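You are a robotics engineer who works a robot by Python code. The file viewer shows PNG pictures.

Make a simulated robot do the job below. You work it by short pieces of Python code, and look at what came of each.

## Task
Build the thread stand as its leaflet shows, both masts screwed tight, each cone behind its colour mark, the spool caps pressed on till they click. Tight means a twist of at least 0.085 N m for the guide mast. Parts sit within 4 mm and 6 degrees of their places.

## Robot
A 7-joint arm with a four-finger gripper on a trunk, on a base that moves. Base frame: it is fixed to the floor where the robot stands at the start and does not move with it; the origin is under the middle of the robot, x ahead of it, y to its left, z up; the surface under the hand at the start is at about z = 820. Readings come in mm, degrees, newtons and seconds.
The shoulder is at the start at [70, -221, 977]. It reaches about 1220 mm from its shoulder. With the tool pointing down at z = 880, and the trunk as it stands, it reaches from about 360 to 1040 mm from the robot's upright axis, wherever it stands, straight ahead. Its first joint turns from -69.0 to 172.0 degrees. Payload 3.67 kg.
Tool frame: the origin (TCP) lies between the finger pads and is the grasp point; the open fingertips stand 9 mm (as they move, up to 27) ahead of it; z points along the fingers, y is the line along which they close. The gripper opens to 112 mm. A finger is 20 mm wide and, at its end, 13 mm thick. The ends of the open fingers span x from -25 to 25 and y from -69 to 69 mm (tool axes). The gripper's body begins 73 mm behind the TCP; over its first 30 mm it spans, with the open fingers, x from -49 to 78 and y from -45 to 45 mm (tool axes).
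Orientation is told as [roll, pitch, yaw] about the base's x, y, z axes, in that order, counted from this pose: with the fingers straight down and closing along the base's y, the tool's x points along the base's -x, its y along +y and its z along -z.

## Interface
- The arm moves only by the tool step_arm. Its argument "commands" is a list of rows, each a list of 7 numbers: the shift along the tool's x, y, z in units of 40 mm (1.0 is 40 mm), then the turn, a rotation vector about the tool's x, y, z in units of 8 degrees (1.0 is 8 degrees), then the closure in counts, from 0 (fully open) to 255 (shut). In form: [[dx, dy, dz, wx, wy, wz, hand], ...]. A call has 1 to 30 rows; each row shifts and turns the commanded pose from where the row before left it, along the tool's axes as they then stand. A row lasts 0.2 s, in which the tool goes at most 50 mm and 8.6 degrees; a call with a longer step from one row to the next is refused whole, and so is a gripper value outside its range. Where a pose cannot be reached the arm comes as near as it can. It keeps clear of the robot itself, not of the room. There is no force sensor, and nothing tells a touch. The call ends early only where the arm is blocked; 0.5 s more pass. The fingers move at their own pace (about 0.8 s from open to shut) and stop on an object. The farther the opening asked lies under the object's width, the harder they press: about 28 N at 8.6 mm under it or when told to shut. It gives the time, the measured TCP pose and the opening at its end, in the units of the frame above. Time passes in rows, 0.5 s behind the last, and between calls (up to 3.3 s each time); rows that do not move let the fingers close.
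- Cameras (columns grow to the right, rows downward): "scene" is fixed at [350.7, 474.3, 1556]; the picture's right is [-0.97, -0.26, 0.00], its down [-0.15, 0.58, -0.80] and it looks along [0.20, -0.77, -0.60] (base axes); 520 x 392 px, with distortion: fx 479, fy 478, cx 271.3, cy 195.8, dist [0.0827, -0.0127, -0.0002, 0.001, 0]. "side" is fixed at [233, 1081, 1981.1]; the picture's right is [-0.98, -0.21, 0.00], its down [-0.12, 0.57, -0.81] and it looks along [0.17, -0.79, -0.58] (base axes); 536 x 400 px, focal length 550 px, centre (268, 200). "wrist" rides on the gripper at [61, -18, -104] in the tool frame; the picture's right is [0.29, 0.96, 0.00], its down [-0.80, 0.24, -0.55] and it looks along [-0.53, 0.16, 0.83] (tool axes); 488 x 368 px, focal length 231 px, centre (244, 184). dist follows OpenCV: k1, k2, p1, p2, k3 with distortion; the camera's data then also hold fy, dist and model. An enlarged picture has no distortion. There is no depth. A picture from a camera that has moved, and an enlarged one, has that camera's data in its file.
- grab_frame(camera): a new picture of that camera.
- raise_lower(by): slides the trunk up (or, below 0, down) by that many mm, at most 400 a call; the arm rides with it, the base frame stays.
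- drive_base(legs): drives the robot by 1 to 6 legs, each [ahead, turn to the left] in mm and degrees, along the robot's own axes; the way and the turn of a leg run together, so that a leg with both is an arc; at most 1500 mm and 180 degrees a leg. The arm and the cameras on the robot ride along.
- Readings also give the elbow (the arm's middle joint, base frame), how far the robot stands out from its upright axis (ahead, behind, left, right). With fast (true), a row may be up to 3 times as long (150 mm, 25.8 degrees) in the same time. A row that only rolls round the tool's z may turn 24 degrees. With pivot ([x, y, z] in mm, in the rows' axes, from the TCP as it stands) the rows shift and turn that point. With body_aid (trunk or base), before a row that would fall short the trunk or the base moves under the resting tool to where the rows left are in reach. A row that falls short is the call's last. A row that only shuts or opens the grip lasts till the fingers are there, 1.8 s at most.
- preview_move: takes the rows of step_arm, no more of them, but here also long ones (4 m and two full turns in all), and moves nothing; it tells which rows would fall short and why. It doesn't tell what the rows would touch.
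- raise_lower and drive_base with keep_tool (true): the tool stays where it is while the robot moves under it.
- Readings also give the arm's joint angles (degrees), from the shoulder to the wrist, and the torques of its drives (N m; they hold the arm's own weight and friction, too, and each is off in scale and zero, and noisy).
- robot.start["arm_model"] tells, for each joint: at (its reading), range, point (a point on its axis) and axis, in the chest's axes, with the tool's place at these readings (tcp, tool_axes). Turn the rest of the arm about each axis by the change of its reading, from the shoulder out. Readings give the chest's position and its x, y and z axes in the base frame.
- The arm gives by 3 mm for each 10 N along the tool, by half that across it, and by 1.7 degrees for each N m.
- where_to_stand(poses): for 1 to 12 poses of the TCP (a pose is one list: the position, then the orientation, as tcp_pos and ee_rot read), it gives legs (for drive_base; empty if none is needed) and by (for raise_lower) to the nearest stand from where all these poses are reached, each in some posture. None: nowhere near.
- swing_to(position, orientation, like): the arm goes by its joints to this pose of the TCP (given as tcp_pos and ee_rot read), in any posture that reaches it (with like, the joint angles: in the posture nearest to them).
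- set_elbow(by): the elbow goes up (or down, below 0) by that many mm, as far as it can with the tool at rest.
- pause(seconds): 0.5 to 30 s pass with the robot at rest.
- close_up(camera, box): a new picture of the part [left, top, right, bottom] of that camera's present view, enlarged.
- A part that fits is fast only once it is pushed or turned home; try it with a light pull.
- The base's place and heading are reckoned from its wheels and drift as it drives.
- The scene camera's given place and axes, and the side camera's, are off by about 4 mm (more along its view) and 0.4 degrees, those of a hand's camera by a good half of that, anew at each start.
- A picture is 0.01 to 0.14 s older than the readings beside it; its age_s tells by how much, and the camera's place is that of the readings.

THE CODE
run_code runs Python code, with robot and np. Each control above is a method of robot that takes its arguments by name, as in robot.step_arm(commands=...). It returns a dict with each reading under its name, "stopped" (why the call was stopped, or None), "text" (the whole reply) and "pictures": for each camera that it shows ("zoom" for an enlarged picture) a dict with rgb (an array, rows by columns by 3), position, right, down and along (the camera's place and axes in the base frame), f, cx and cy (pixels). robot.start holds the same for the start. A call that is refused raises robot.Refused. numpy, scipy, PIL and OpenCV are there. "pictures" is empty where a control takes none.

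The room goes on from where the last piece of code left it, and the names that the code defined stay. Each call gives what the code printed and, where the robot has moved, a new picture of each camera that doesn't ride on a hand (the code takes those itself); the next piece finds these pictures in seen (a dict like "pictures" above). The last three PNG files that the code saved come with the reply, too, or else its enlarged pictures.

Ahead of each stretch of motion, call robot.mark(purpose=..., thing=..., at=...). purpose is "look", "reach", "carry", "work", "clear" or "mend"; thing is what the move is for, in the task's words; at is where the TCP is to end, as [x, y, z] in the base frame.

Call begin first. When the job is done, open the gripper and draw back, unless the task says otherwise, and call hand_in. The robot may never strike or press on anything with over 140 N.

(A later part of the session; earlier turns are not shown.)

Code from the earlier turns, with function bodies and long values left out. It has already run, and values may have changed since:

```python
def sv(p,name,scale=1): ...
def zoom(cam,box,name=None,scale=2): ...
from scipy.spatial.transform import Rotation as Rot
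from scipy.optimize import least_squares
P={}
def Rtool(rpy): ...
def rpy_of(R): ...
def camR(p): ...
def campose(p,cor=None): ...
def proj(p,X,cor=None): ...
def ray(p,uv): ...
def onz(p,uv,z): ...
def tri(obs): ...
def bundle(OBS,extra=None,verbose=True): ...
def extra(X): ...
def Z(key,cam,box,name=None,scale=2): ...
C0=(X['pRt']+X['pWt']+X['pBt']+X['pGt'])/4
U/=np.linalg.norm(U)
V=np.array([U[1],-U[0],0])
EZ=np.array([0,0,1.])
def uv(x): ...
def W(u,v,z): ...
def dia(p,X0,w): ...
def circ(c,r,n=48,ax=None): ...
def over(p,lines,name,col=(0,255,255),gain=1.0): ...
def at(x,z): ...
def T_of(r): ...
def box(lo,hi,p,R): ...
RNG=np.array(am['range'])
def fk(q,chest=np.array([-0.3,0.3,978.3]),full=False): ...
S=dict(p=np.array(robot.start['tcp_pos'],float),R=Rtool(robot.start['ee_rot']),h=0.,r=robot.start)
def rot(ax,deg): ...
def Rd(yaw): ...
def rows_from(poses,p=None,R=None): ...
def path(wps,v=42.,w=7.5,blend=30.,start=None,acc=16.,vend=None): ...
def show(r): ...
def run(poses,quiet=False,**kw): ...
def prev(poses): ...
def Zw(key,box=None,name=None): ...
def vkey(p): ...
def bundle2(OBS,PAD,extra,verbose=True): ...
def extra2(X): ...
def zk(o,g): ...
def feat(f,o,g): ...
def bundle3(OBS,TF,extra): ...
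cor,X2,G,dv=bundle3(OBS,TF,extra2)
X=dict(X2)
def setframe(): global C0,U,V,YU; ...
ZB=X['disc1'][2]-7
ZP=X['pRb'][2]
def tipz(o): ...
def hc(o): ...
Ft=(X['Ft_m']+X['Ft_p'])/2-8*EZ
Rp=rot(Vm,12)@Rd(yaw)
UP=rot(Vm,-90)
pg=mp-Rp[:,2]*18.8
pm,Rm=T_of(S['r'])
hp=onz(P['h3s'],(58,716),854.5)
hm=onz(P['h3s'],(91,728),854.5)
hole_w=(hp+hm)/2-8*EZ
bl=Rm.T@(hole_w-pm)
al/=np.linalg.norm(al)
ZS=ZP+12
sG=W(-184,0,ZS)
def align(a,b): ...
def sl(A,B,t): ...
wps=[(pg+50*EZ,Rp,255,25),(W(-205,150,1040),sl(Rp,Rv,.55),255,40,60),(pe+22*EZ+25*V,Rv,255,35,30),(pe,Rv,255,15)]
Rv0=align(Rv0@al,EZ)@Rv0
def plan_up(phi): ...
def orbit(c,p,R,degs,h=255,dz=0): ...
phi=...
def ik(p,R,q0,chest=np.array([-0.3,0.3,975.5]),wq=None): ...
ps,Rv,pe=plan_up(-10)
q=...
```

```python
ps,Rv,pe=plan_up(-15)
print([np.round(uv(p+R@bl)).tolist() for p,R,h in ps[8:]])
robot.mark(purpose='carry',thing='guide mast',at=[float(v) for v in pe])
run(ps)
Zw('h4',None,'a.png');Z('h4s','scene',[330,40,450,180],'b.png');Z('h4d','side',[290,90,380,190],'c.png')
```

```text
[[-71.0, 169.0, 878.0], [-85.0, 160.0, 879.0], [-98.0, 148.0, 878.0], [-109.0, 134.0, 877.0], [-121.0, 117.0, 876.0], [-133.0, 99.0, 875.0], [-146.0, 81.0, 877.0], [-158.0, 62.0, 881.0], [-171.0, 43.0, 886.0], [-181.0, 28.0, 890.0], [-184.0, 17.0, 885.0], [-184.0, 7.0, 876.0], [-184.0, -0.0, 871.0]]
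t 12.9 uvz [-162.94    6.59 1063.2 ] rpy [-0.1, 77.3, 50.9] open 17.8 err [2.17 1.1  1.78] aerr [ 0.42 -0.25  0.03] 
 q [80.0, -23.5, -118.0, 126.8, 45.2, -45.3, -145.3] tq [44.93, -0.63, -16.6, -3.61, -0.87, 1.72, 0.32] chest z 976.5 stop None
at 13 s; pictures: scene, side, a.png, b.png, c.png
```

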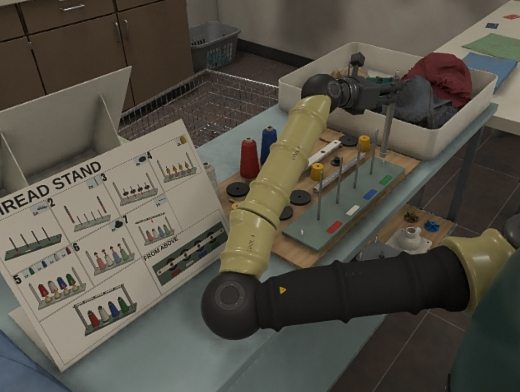

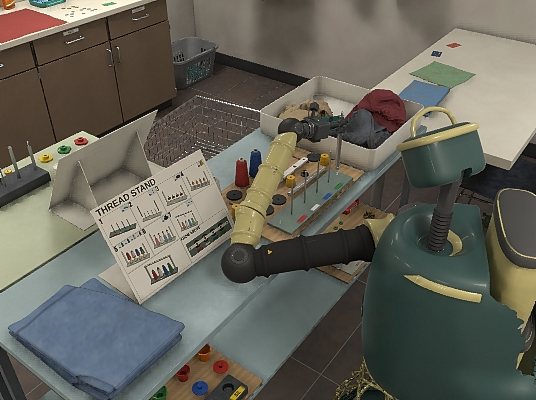

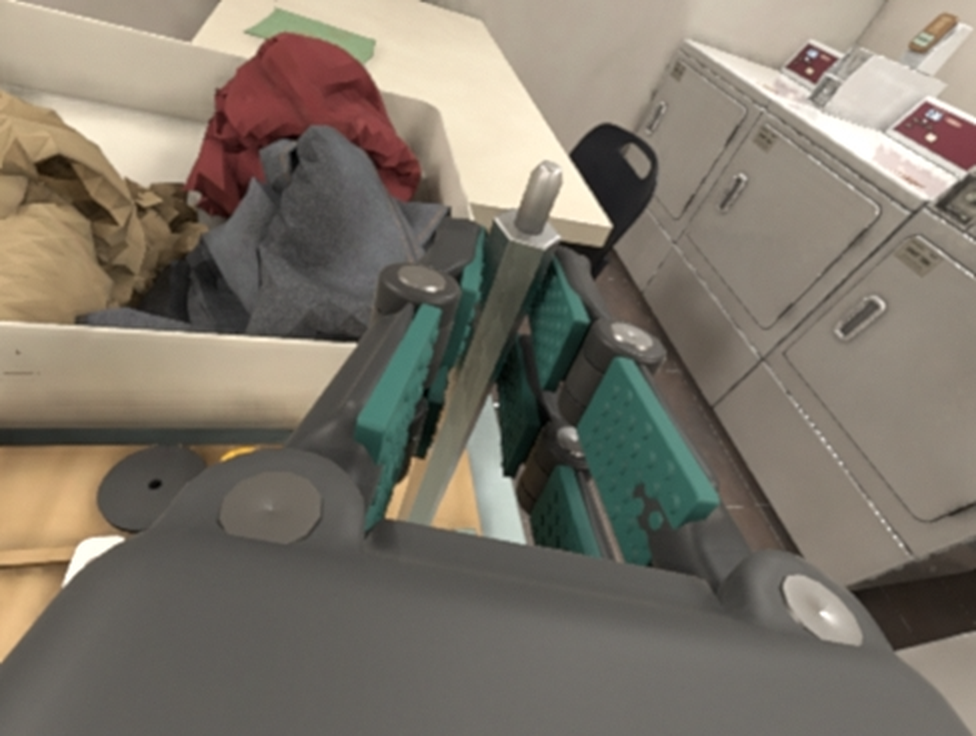

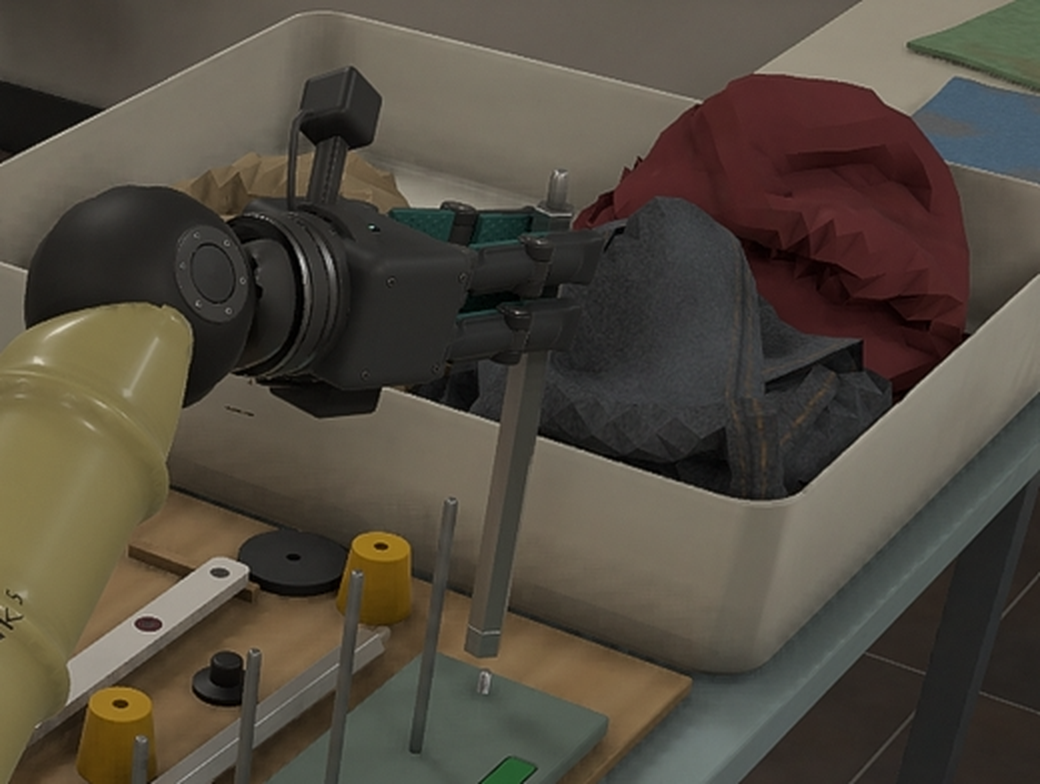

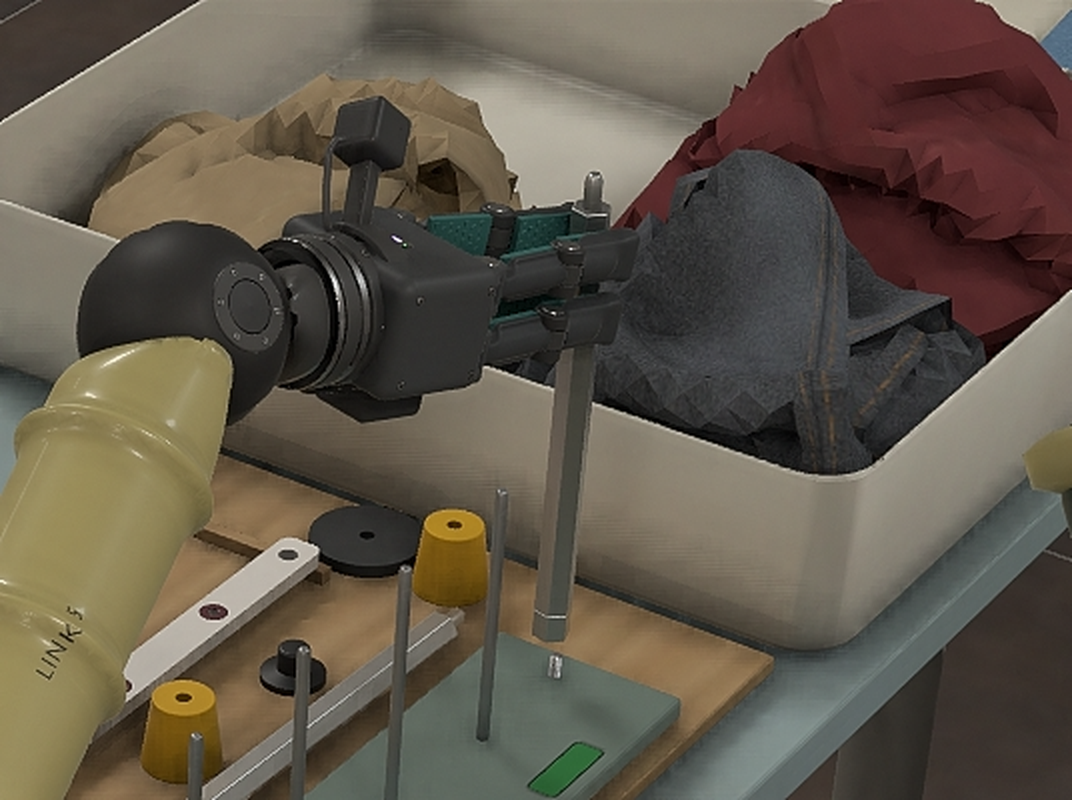

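```python
print(uv(np.array(S['r']['elbow'])))
Z('m1','scene',[362,130,408,165],'a.png');Z('m2','scene',[365,62,421,104],'b.png');Zw('m3',[150,70,350,270],'c.png')
Z('m4','side',[313,156,357,189])
```

```text
[464.49 -61.52 908.3 ]
at 13 s; pictures: a.png, b.png, c.png
```

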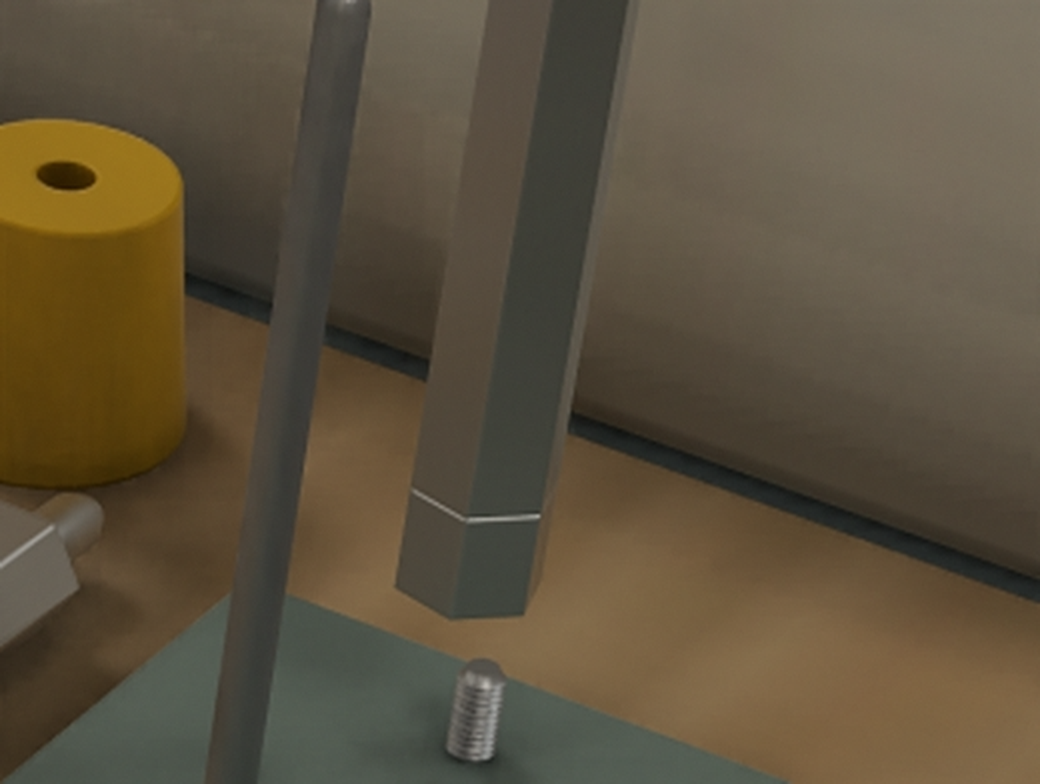

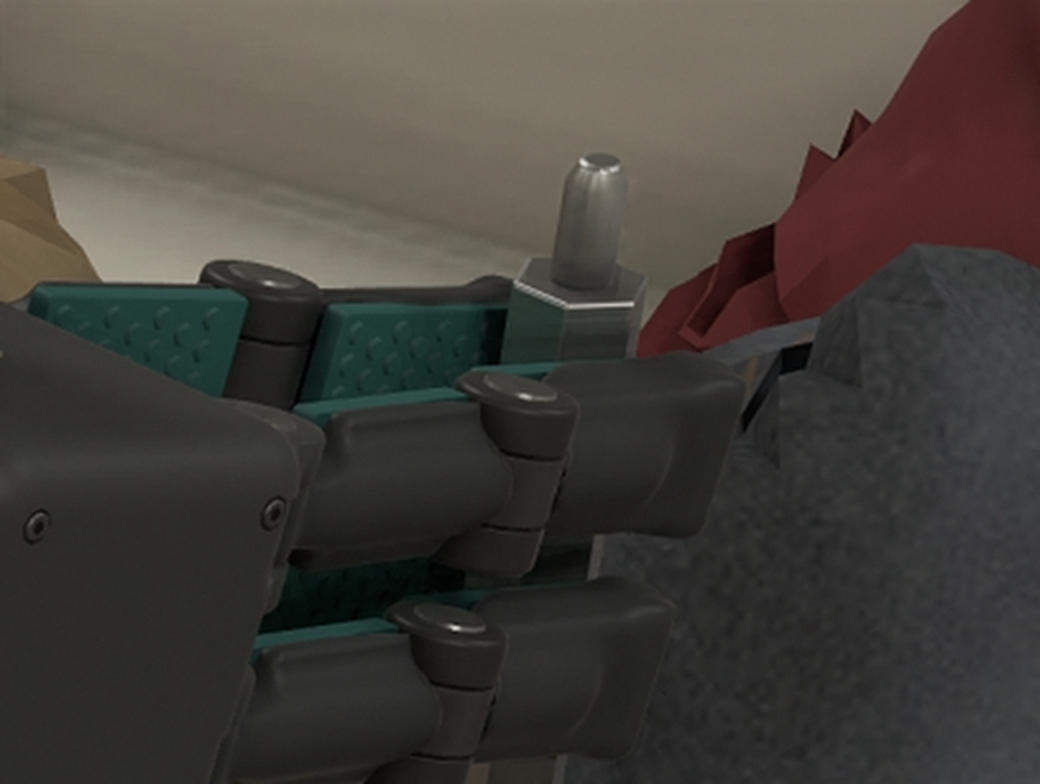

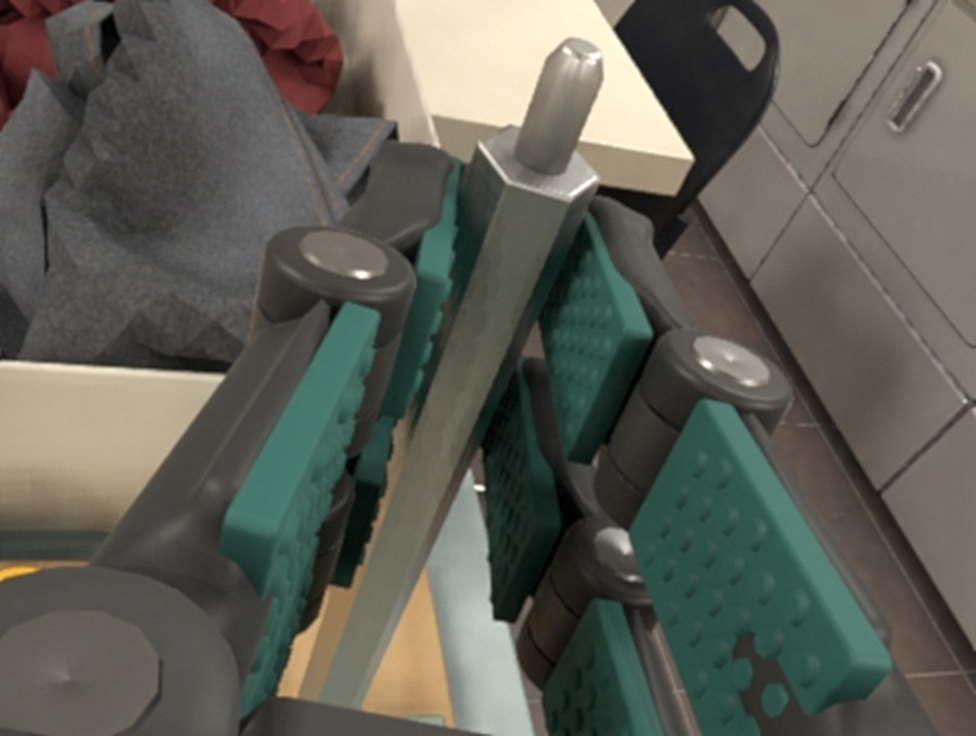

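```python
RH=9.2;LM=219.8
def mastpts(b,Rm_,items):
    return np.array([b+Rm_@np.array([r*np.cos(np.radians(a)),r*np.sin(np.radians(a)),z]) for a,z,r in items])
def fitmast(obs,b0,xdir,lines=()):
    x_=np.array([xdir[0],xdir[1],0]);x_/=np.linalg.norm(x_);M0=np.stack([x_,np.cross(EZ,x_),EZ],1)
    def un(x): return b0+x[:3],Rot.from_rotvec(np.radians(x[3:6])).as_matrix()@M0
    def f(x):
        b,M=un(x);r=[]
        for k,a,z,rr,u,s in obs:
            z={'tip':LM+x[6],'seam':x[7],'top':LM+x[8]}.get(z,z)
            r+=list((proj(P[k],mastpts(b,M,[(a,z,rr)]))[0]-u)/s)
        for k,a,u,s in lines:
            q=proj(P[k],mastpts(b,M,[(a,60,RH),(a,LM,RH)]));d=q[1]-q[0];d/=np.linalg.norm(d);w=np.array(u)-q[0];r.append((d[0]*w[1]-d[1]*w[0])/s)
        return np.array(r+[(x[6]-16)/1,(x[7]-14)/2,x[8]/0.3])
    s=least_squares(f,[0,0,0,0,0,0,16,14,0]);b,M=un(s.x)
    print('foot',uv(b),'top',uv(b+M[:,2]*LM),'par',s.x[6:],'res',np.round(s.fun,1));return b,M
print(uv(C0+np.cross(EZ,U)))
obs=[('m1',a,0,RH,u,2) for a,u in [(-30,(395,587)),(30,(451,619)),(90,(525,616)),(150,(542,582))]]+[('m1',a,'seam',RH,u,2) for a,u in [(-30,(412,490)),(30,(467,520)),(90,(540,517))]]
obs+=[('m2',a,'top',RH,u,2) for a,u in [(-30,(513,286)),(30,(566,306)),(90,(633,304)),(150,(648,277)),(-90,(530,258))]]+[('m2',0,'tip',0,(599,160),2)]
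obs+=[('m3',a,'top',RH,u,2) for a,u in [(-90,(479,143)),(-30,(507,184)),(30,(568,200)),(90,(597,178)),(-150,(512,127))]]+[('m3',0,'tip',0,(579,45),2)]
pm,Rm=T_of(S['r'])
b,M=fitmast(obs,pm+Rm@bl,-Rm[:,2])
print('predicted',uv(pm+Rm@bl),'in tool',Rm.T@(b-pm),Rm.T@M[:,2])
print('stud',uv(onz(P['m1'],(483,670),ZS)),uv(onz(P['m1'],(471,749),ZP)),'yB',uv(onz(P['m1'],(66,175),X['yB'][2])),uv(X['yB']))
L=[mastpts(b,M,[(a,0,RH),(a,LM,RH)]) for a in range(30,390,60)]+[mastpts(b,M,[(a,z,RH) for a in range(30,391,60)]) for z in (0,LM)]+[circ(sG,2.8),circ(at(sG,ZP),2.8)]
over(P['m1'],L,'a.png',gain=1.4);over(P['m3'],L,'b.png',gain=1.3);over(P['m4'],L,'c.png',gain=1.3)
```

```text
[-0. -1.  0.]
foot [-177.6     0.22  872.01] top [-182.28    0.44 1091.76] par [16.51 13.51  0.05] res [-0.8 -0.2 -0.6  0.3  0.4  0.4  1.4 -0.6 -1.2 -1.  -0.4  0.4  1.3  0.5  1.9 -8.1  2.1 -6.7  3.7 -6.6  4.3 -5.3  1.8 -6.2  4.2 -7.8 -4.6  7.  -4.1
  6.2 -1.3  8.2 -0.3  8.9 -3.6  6.5 -0.9  8.2  0.5 -0.2  0.2]
predicted [-180.23    1.29  872.13] in tool [-183.03    2.46   57.45] [ 0.98 -0.01 -0.2 ]
stud [-184.75   -0.1   856.51] [-185.9     0.32  844.51] yB [-243.44   92.39  865.48] [-243.22   92.59  865.48]
at 13 s; pictures: a.png, b.png, c.png
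```

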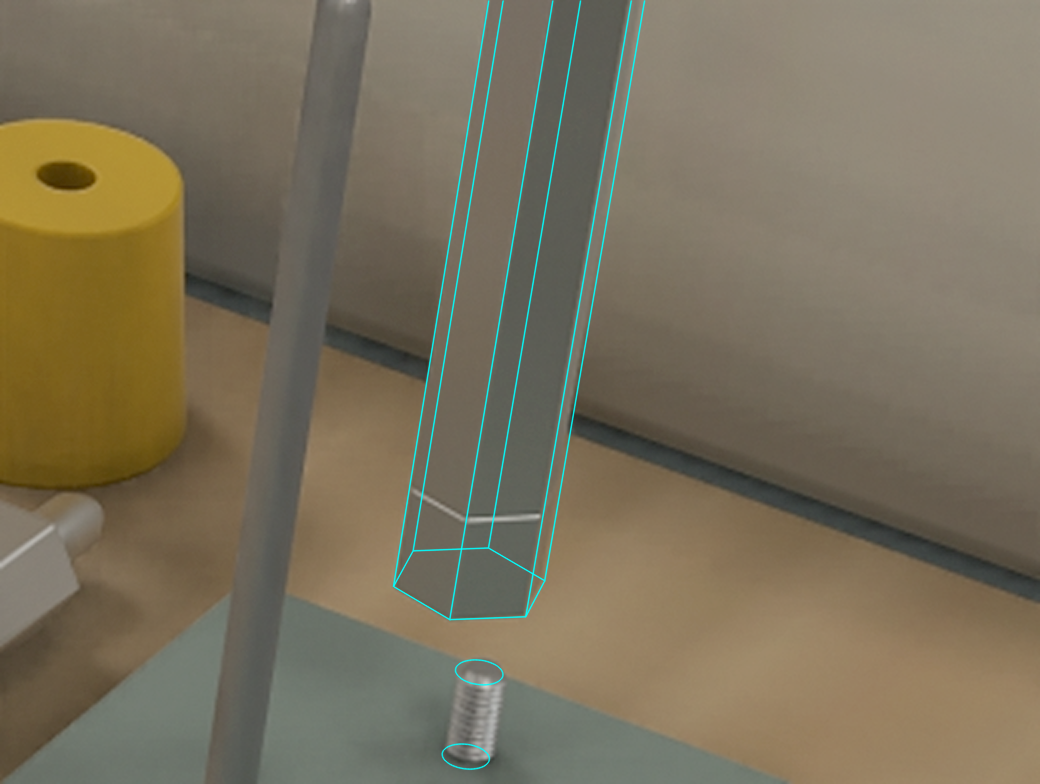

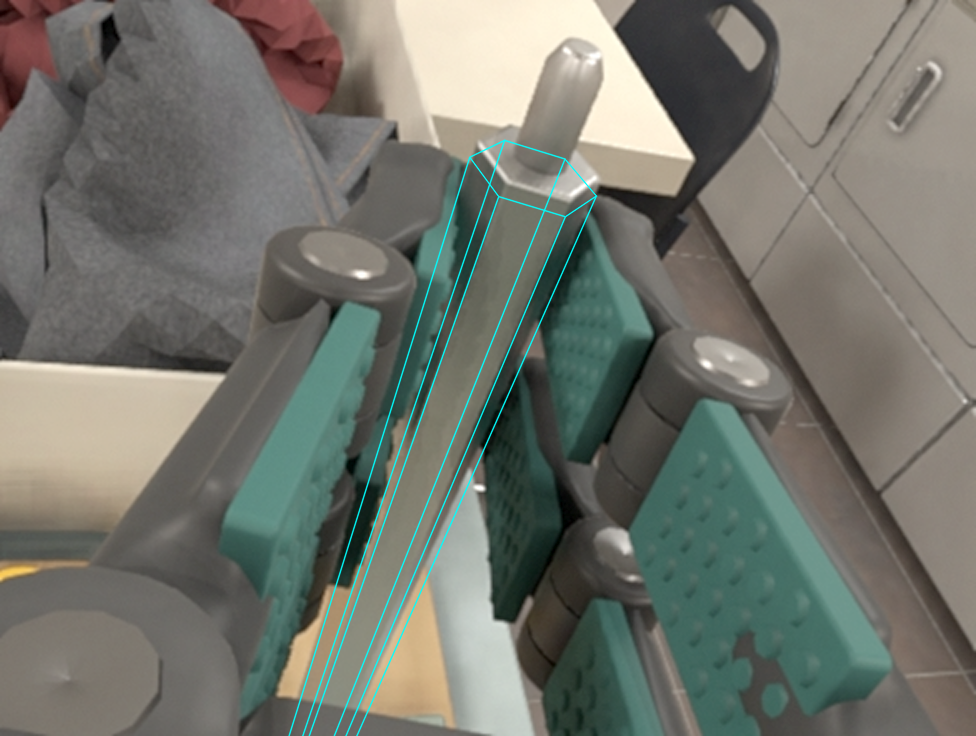

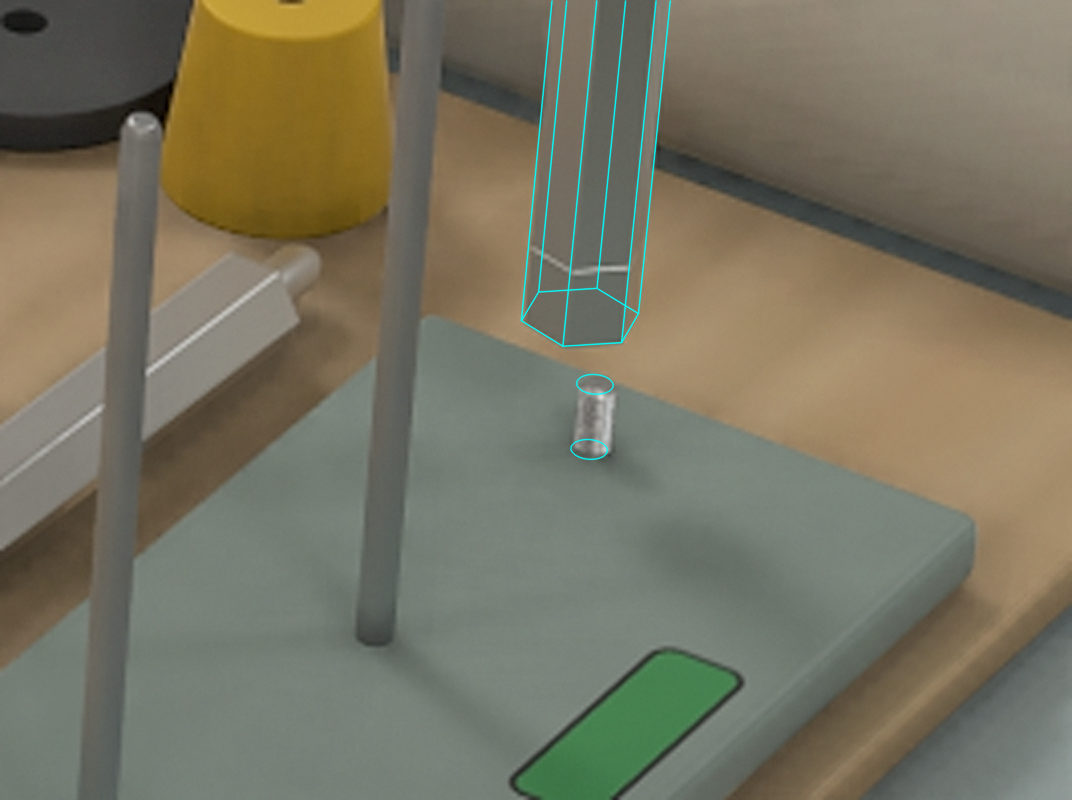

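```python
Zw('m5',[0,205,135,307],'a.png');Zw('m6',[185,210,266,271],'b.png');Z('m7','scene',[345,55,431,120],'c.png');P['m7']['T']=P['m2']['T']=T_of(S['r'])
```

```text
at 13 s; pictures: a.png, b.png, c.png
```

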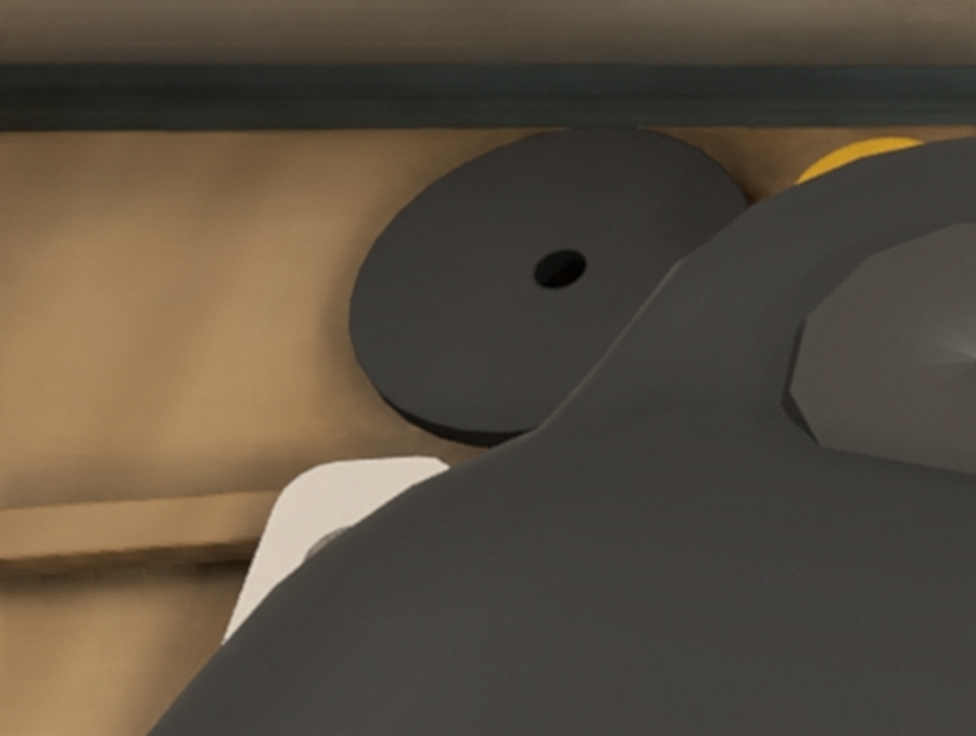

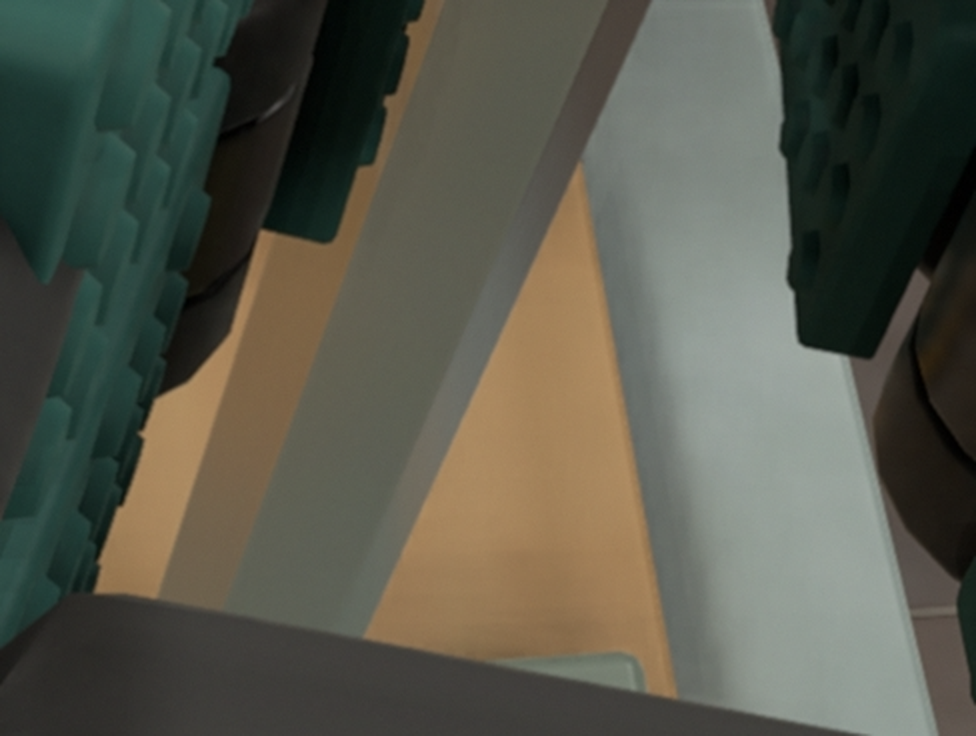

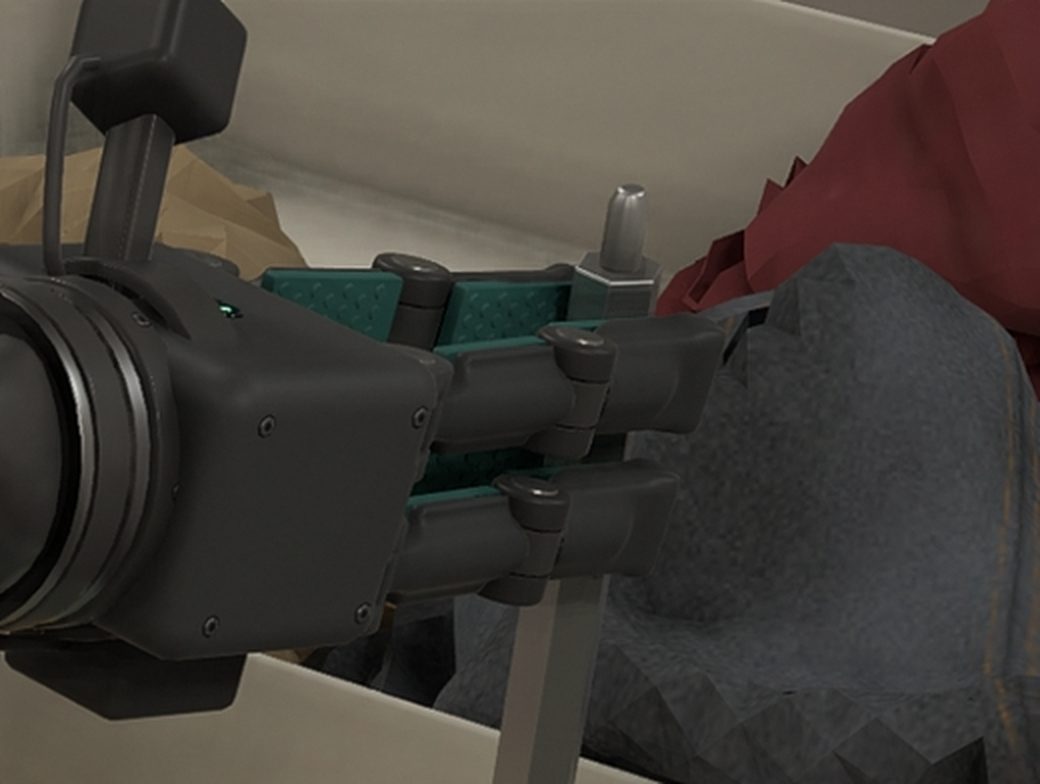

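```python
pm,Rm=T_of(S['r'])
scr=[(('1',1,1),(266,425.5)),(('2',1,1),(420,417)),(('1',-1,1),(210,626)),(('2',-1,1),(362.5,613))]
for f,u in scr: print(proj(P['m7'],pm+Rm@feat(f,0,G))-u)
X['disc4']=onz(P['h3s'],(829,481),ZB+7)
print('disc4',uv(X['disc4']),uv(onz(P['m5'],(560,269),ZB+7)))
Z('m8','scene',[385,150,431,185],'a.png')
print('plate corner',uv(onz(P['m6'],(632,655),ZP)),uv(onz(P['m4'],(972,520),ZP)))
print('board edge',uv(onz(P['m6'],(583,165),ZB)),uv(onz(P['m6'],(672,690),ZB)),'far',uv(onz(P['m5'],(0,131),ZB)),uv(onz(P['m5'],(900,127),ZB)))
print('board corner',uv(onz(P['h4s'],(691,680),ZB)),uv(onz(P['s3'],(588,39),ZB)),uv(onz(P['h1'],(275,0),ZB)))
L=[np.array([W(u,v,z) for u,v in [(-150,-60),(-205,-60),(-205,40),(-150,40)]]) for z in (ZP,ZB)]
over(P['m8'],L,'b.png',gain=1.3);over(P['m6'],L,'c.png',gain=1.)
```

```text
[ 2.6  -8.54]
[ 1.94 -8.55]
[ 2.52 -7.88]
[ 2.08 -7.86]
disc4 [-249.15  144.9   837.56] [-252.25  145.15  837.56]
plate corner [-207.46  -57.62  844.51] [-201.84  -57.48  844.51]
board edge [-282.65  -67.02  830.56] [-208.42  -66.67  830.56] far [-285.3   236.39  830.56] [-285.45   96.52  830.56]
board corner [-278.48  -66.17  830.56] [-281.91  292.81  830.56] [-269.87  294.18  830.56]
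at 13 s; pictures: a.png, b.png, c.png
```

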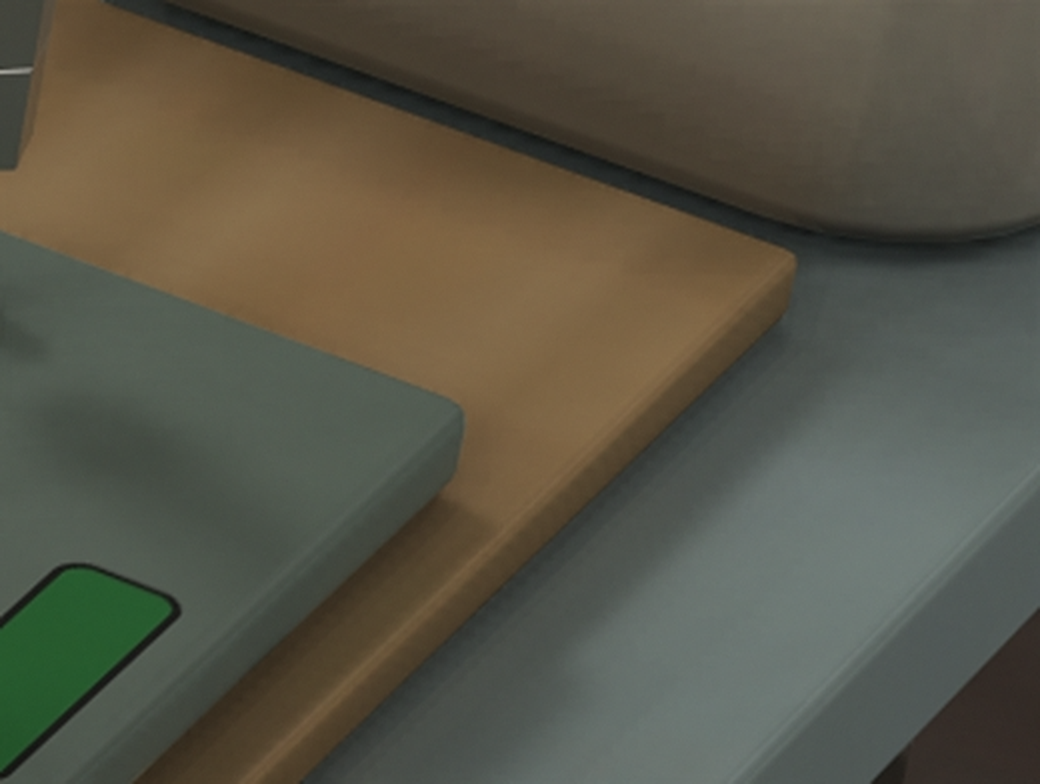

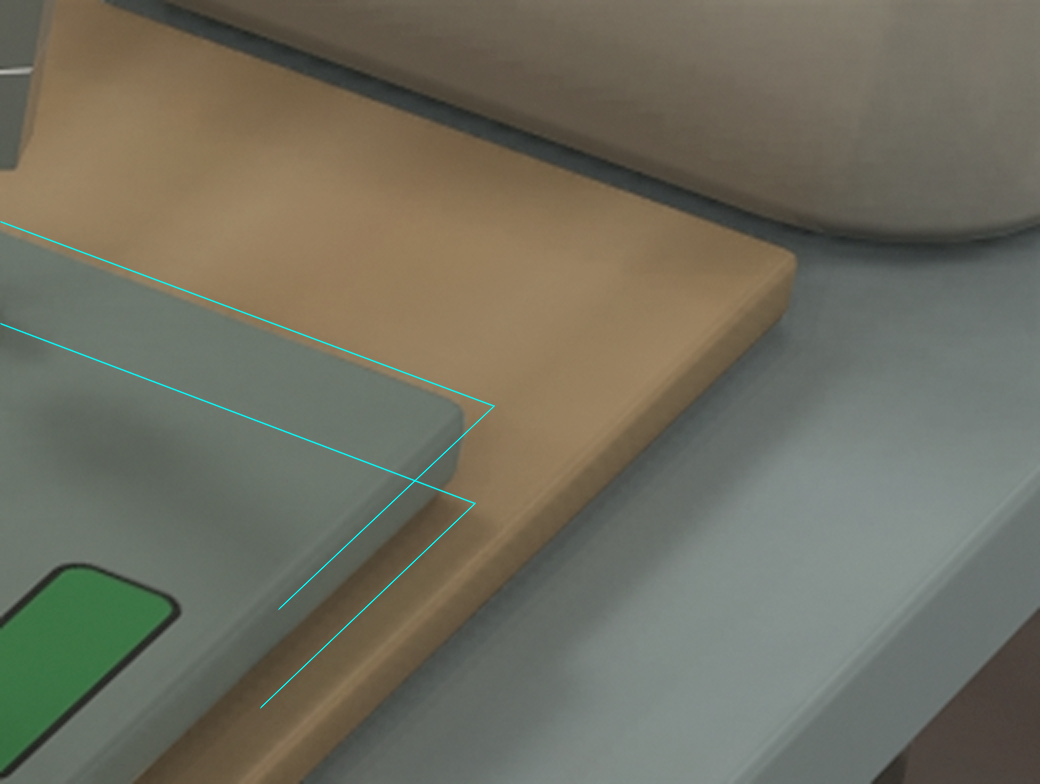

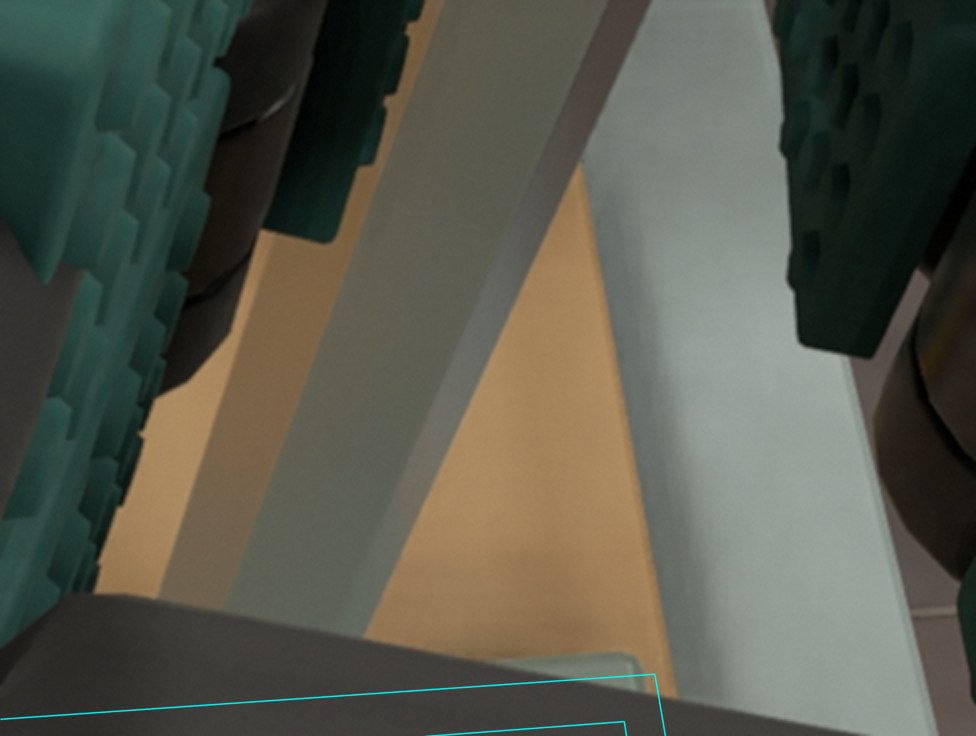

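```python
uf=[uv(onz(P['m8'],u,ZP))[0] for u in [(0,231),(450,400)]];print('plate far edge by scene',uf,'plate side',[uv(onz(P['m8'],u,ZB))[1] for u in [(440,499),(130,783)]],'board far',[uv(onz(P['m8'],u,ZB)) for u in [(100,1),(785,250)]],'board side',[uv(onz(P['m8'],u,ZB-10))[1] for u in [(785,320),(300,783)]])
def moved(p,d):
    q=dict(p);Q=Rot.from_rotvec(np.radians(d[3:6])).as_matrix();c=p['T'][0]
    q['position']=c+d[:3]+Q@(p['position']-c)
    for k in ('right','down','along'): q[k]=Q@p[k]
    return q
def fitall(obs,lines,scr,marks,b0,xdir,T,sp=3.,sa=.3):
    x_=np.array([xdir[0],xdir[1],0]);x_/=np.linalg.norm(x_);M0=np.stack([x_,np.cross(EZ,x_),EZ],1)
    def un(x): return b0+x[:3],Rot.from_rotvec(np.radians(x[3:6])).as_matrix()@M0
    def f(x):
        b,M=un(x);r=[];d=x[9:15];pp=lambda k:moved(P[k],d) if P[k]['cam']=='wrist' else P[k]
        for k,a,z,rr,u,s in obs:
            z={'tip':LM+x[6],'seam':x[7],'top':LM+x[8]}.get(z,z)
            r+=list((proj(pp(k),mastpts(b,M,[(a,z,rr)]))[0]-u)/s)
        for k,a,u,s in lines:
            q=proj(pp(k),mastpts(b,M,[(a,60,RH-.1),(a,LM,RH-.1)]));e=q[1]-q[0];e/=np.linalg.norm(e);w=np.array(u)-q[0];r.append((e[0]*w[1]-e[1]*w[0])/s)
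        Q=Rot.from_rotvec(np.radians(d[3:6])).as_matrix()
        for k,ft,u in scr: r+=list((proj(P[k],T[0]+d[:3]+Q@T[1]@feat(ft,0,G))-u)/2.5)
        for k,u,z,i,val,s in marks: r.append((uv(onz(pp(k),u,z))[i]-val)/s)
        return np.array(r+[(x[6]-16)/1,(x[7]-14)/2,x[8]/0.3]+list(d[:3]/sp)+list(d[3:]/sa))
    s=least_squares(f,[0,0,0,0,0,0,16,14,0]+[0]*6,loss='soft_l1');b,M=un(s.x)
    cov=np.linalg.inv(s.jac.T@s.jac)
    print('foot',uv(b),'sd',np.sqrt(np.diag(cov))[:3],'top',uv(b+M[:,2]*LM),'par',s.x[6:9],'d',uv(C0+s.x[9:12]),s.x[12:],'\nres',np.round(s.fun,1));return b,M,s.x[9:15]
lines=[('m6',-90,(262,235),4),('m6',-90,(158,595),4),('m6',-30,(440,0),4),('m6',-30,(228,608),4),('m6',30,(605,0),4),('m6',90,(651,0),4),('m6',90,(363,638),4)]
d4=uv(X['disc4'])
marks=[('m5',(560,269),ZB+7,0,d4[0],.5),('m5',(560,269),ZB+7,1,d4[1],.5),('m6',(500,660),ZP,0,np.mean(uf)-.7,.7),('m6',(620,652),ZP,0,uf[1]-.7,.7)]
b,M,d=fitall(obs,lines,[('m7',f,u) for f,u in scr],marks,pm+Rm@bl,-Rm[:,2],(pm,Rm))
q=moved(P['m6'],d);print('plate side by wrist',uv(onz(q,(641,690),ZP-2)),'board',uv(onz(q,(672,690),ZB-1)))
```

```text
plate far edge by scene [np.float64(-203.05854672639867), np.float64(-202.93666366784188)] plate side [np.float64(-56.279135468668436), np.float64(-55.338146355473626)] board far [array([-281.48,   30.44,  830.56]), array([-280.99,  -64.25,  830.56])] board side [np.float64(-65.86616859075293), np.float64(-65.26670104503006)]
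foot [-181.61    2.1   869.34] sd [0.14 0.85 0.52] top [-184.55    1.97 1089.12] par [16.09 13.7  -0.13] d [-1.91  1.19 -4.79] [ 0.68 -0.53 -0.23] 
res [-0.8  0.4 -0.2  0.7  0.4  0.2  0.6 -1.2 -1.3 -0.7 -0.   0.6  1.4  0.  -0.7 -1.4 -0.1 -0.1  1.2 -0.4  1.   0.4 -1.6  0.   0.9 -0.3 -4.  -0.2 -2.6
 -0.4  0.6  1.5  1.2  1.4 -3.3 -1.4  0.6  0.7 -1.7  0.6  0.1  1.5 -0.3 -0.1 -0.2  0.2 -0.  -0.4  1.3 -0.6 -0.1 -1.1  1.3  1.3  0.3 -0.8 -0.8  0.1
 -0.2 -0.4  0.1 -0.7 -1.6  2.3 -1.8 -0.8]
plate side by wrist [-200.39  -54.95  842.51] board [-204.91  -63.16  829.56]
at 13 s; pictures: none, as the robot has not moved
```

```python
from scipy.ndimage import map_coordinates,gaussian_filter1d
def avg(key,cam,box,n=6):
    ims=[]
    for i in range(n): p=zoom(cam,box);ims.append(p['rgb'].astype(float))
    p['cam']=cam;p['f32']=np.mean(ims,0);p['rgb']=p['f32'].astype(np.uint8);P[key]=p;return p
def profile(p,A,B,half=14,n=120):
    o,_=campose(p);ax=(B-A)/np.linalg.norm(B-A);nr=np.cross((A+B)/2-o,ax);nr/=np.linalg.norm(nr)
    s=np.arange(-half,half+.01,.05);t=np.linspace(0,1,n)
    pts=A+t[:,None,None]*(B-A)+s[None,:,None]*nr;q=proj(p,pts)/2-.5
    im=p.get('f32',p['rgb'].astype(float))
    return s,np.stack([map_coordinates(im[...,c],[q[...,1],q[...,0]],order=1).mean(0) for c in range(3)],1),nr
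def edge(s,pr,s0,w=1.2):
    g=np.linalg.norm(gaussian_filter1d(pr,5,axis=0,order=1),axis=1);m=abs(s-s0)<w;i=np.where(m)[0][np.argmax(g[m])]
    y=g[i-1:i+2];return s[i]+.05*.5*(y[0]-y[2])/(y[0]-2*y[1]+y[2])
avg('pa','scene',[345,110,431,175]);avg('pb','side',[290,135,379,201])
import matplotlib;matplotlib.use('Agg');import matplotlib.pyplot as plt
fig,axs=plt.subplots(2,2,figsize=(12,8));res={}
for j,k in enumerate(['pa','pb']):
    s,pr,nr=profile(P[k],at(X['pGt'],915),at(X['pGt'],965));axs[j,0].plot(s,pr);e=[edge(s,pr,-3),edge(s,pr,3)]
    s2,pr2,nr2=profile(P[k],b+M[:,2]*28,b+M[:,2]*85);axs[j,1].plot(s2,pr2)
    ex=[(mastpts(b,M,[(a,0,RH)])[0]-b)@nr2 for a in (-30,30,90,150)];e2=[edge(s2,pr2,x,0.9)-x for x in ex]
    print(k,'pin',e,np.mean(e),'mast',np.round(ex,2),np.round(e2,2),uv(C0+nr2));res[k]=(nr2,np.array(e2)-np.mean(e))
A=np.array([res[k][0][:2] for k in res])
for i in range(4):
    dd=np.linalg.solve(A,[res[k][1][i] for k in res]);print(uv(C0+[dd[0],dd[1],0]))
fig.savefig('a.png')
```

```text
Traceback (most recent call last):
  File "code30", line 17, in <module>
    import matplotlib;matplotlib.use('Agg');import matplotlib.pyplot as plt
    ^^^^^^^^^^^^^^^^^
ModuleNotFoundError: No module named 'matplotlib'
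at 13 s; pictures: 089_zoom.png, 090_zoom.png, 091_zoom.png
```

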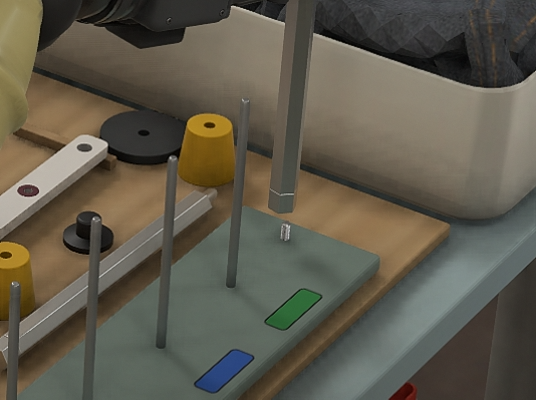

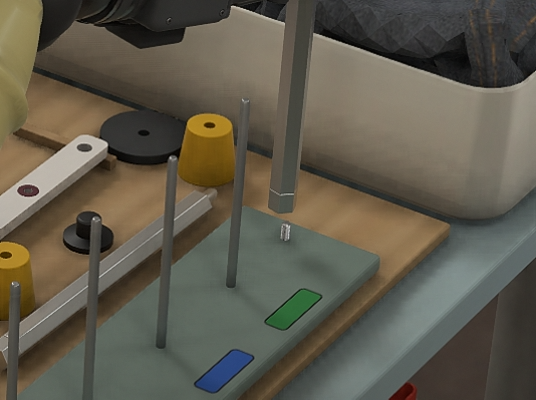

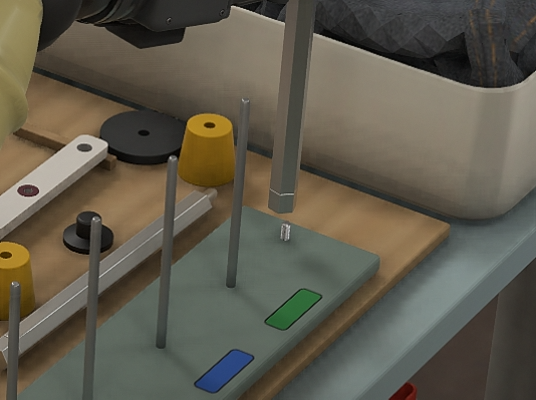

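```python
def parallax(b,M,pin,angs=(-30,30,90,150),zr=(28,85),keys=('pa','pb')):
    res={}
    for k in keys:
        s,pr,nr=profile(P[k],at(pin,915),at(pin,965));e=[edge(s,pr,-3),edge(s,pr,3)]
        s2,pr2,nr2=profile(P[k],b+M[:,2]*zr[0],b+M[:,2]*zr[1])
        ex=[(mastpts(b,M,[(a,0,RH)])[0]-b)@nr2 for a in angs];e2=[edge(s2,pr2,x,0.9)-x for x in ex]
        print(k,'pin',np.round(e,2),np.round(np.mean(e),2),'mast',np.round(ex,2),np.round(e2,2),uv(C0+nr2));res[k]=(nr2,np.array(e2)-np.mean(e))
    A=np.array([res[k][0][:2] for k in res])
    for i in range(len(angs)):
        dd=np.linalg.solve(A,[res[k][1][i] for k in res]);print(uv(C0+[dd[0],dd[1],0]))
parallax(b,M,X['pGt'])
for k in ('pa','pb'):
    s,pr,nr=profile(P[k],W(-184.7,0,ZP+2),W(-184.7,0,ZP+9),half=5,n=30);print(k,np.round(pr[::6,0]).tolist());print(edge(s,pr,-2.8),edge(s,pr,2.8))
sv(P['pa'],'a.png',2)
```

```text
pa pin [-2.84  3.03] 0.09 mast [-8.55 -1.34  7.21  8.55] [ 0.11 -0.   -0.23 -0.76] [-0.4  -0.92 -0.01]
pb pin [-2.94  2.99] 0.02 mast [-8.76 -1.96  6.81  8.76] [-0.38 -0.06 -0.3  -0.26] [-0.46 -0.89 -0.01]
[ 5.53 -2.44  0.  ]
[-0.07  0.13  0.  ]
[0.15 0.29 0.  ]
[-7.27  4.13  0.  ]
pa [73.0, 73.0, 72.0, 71.0, 71.0, 71.0, 71.0, 75.0, 84.0, 94.0, 98.0, 96.0, 92.0, 86.0, 80.0, 78.0, 84.0, 98.0, 115.0, 127.0, 128.0, 126.0, 133.0, 148.0, 146.0, 120.0, 90.0, 77.0, 75.0, 76.0, 76.0, 76.0, 76.0, 76.0]
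-2.5746554359877796 2.565260526212961
pb [84.0, 83.0, 83.0, 83.0, 82.0, 80.0, 80.0, 94.0, 126.0, 149.0, 140.0, 119.0, 106.0, 101.0, 94.0, 89.0, 95.0, 113.0, 134.0, 150.0, 148.0, 141.0, 150.0, 168.0, 168.0, 143.0, 108.0, 86.0, 84.0, 87.0, 88.0, 89.0, 89.0, 89.0]
-2.710203755949331 2.6225238833327693
at 13 s; pictures: a.png
```

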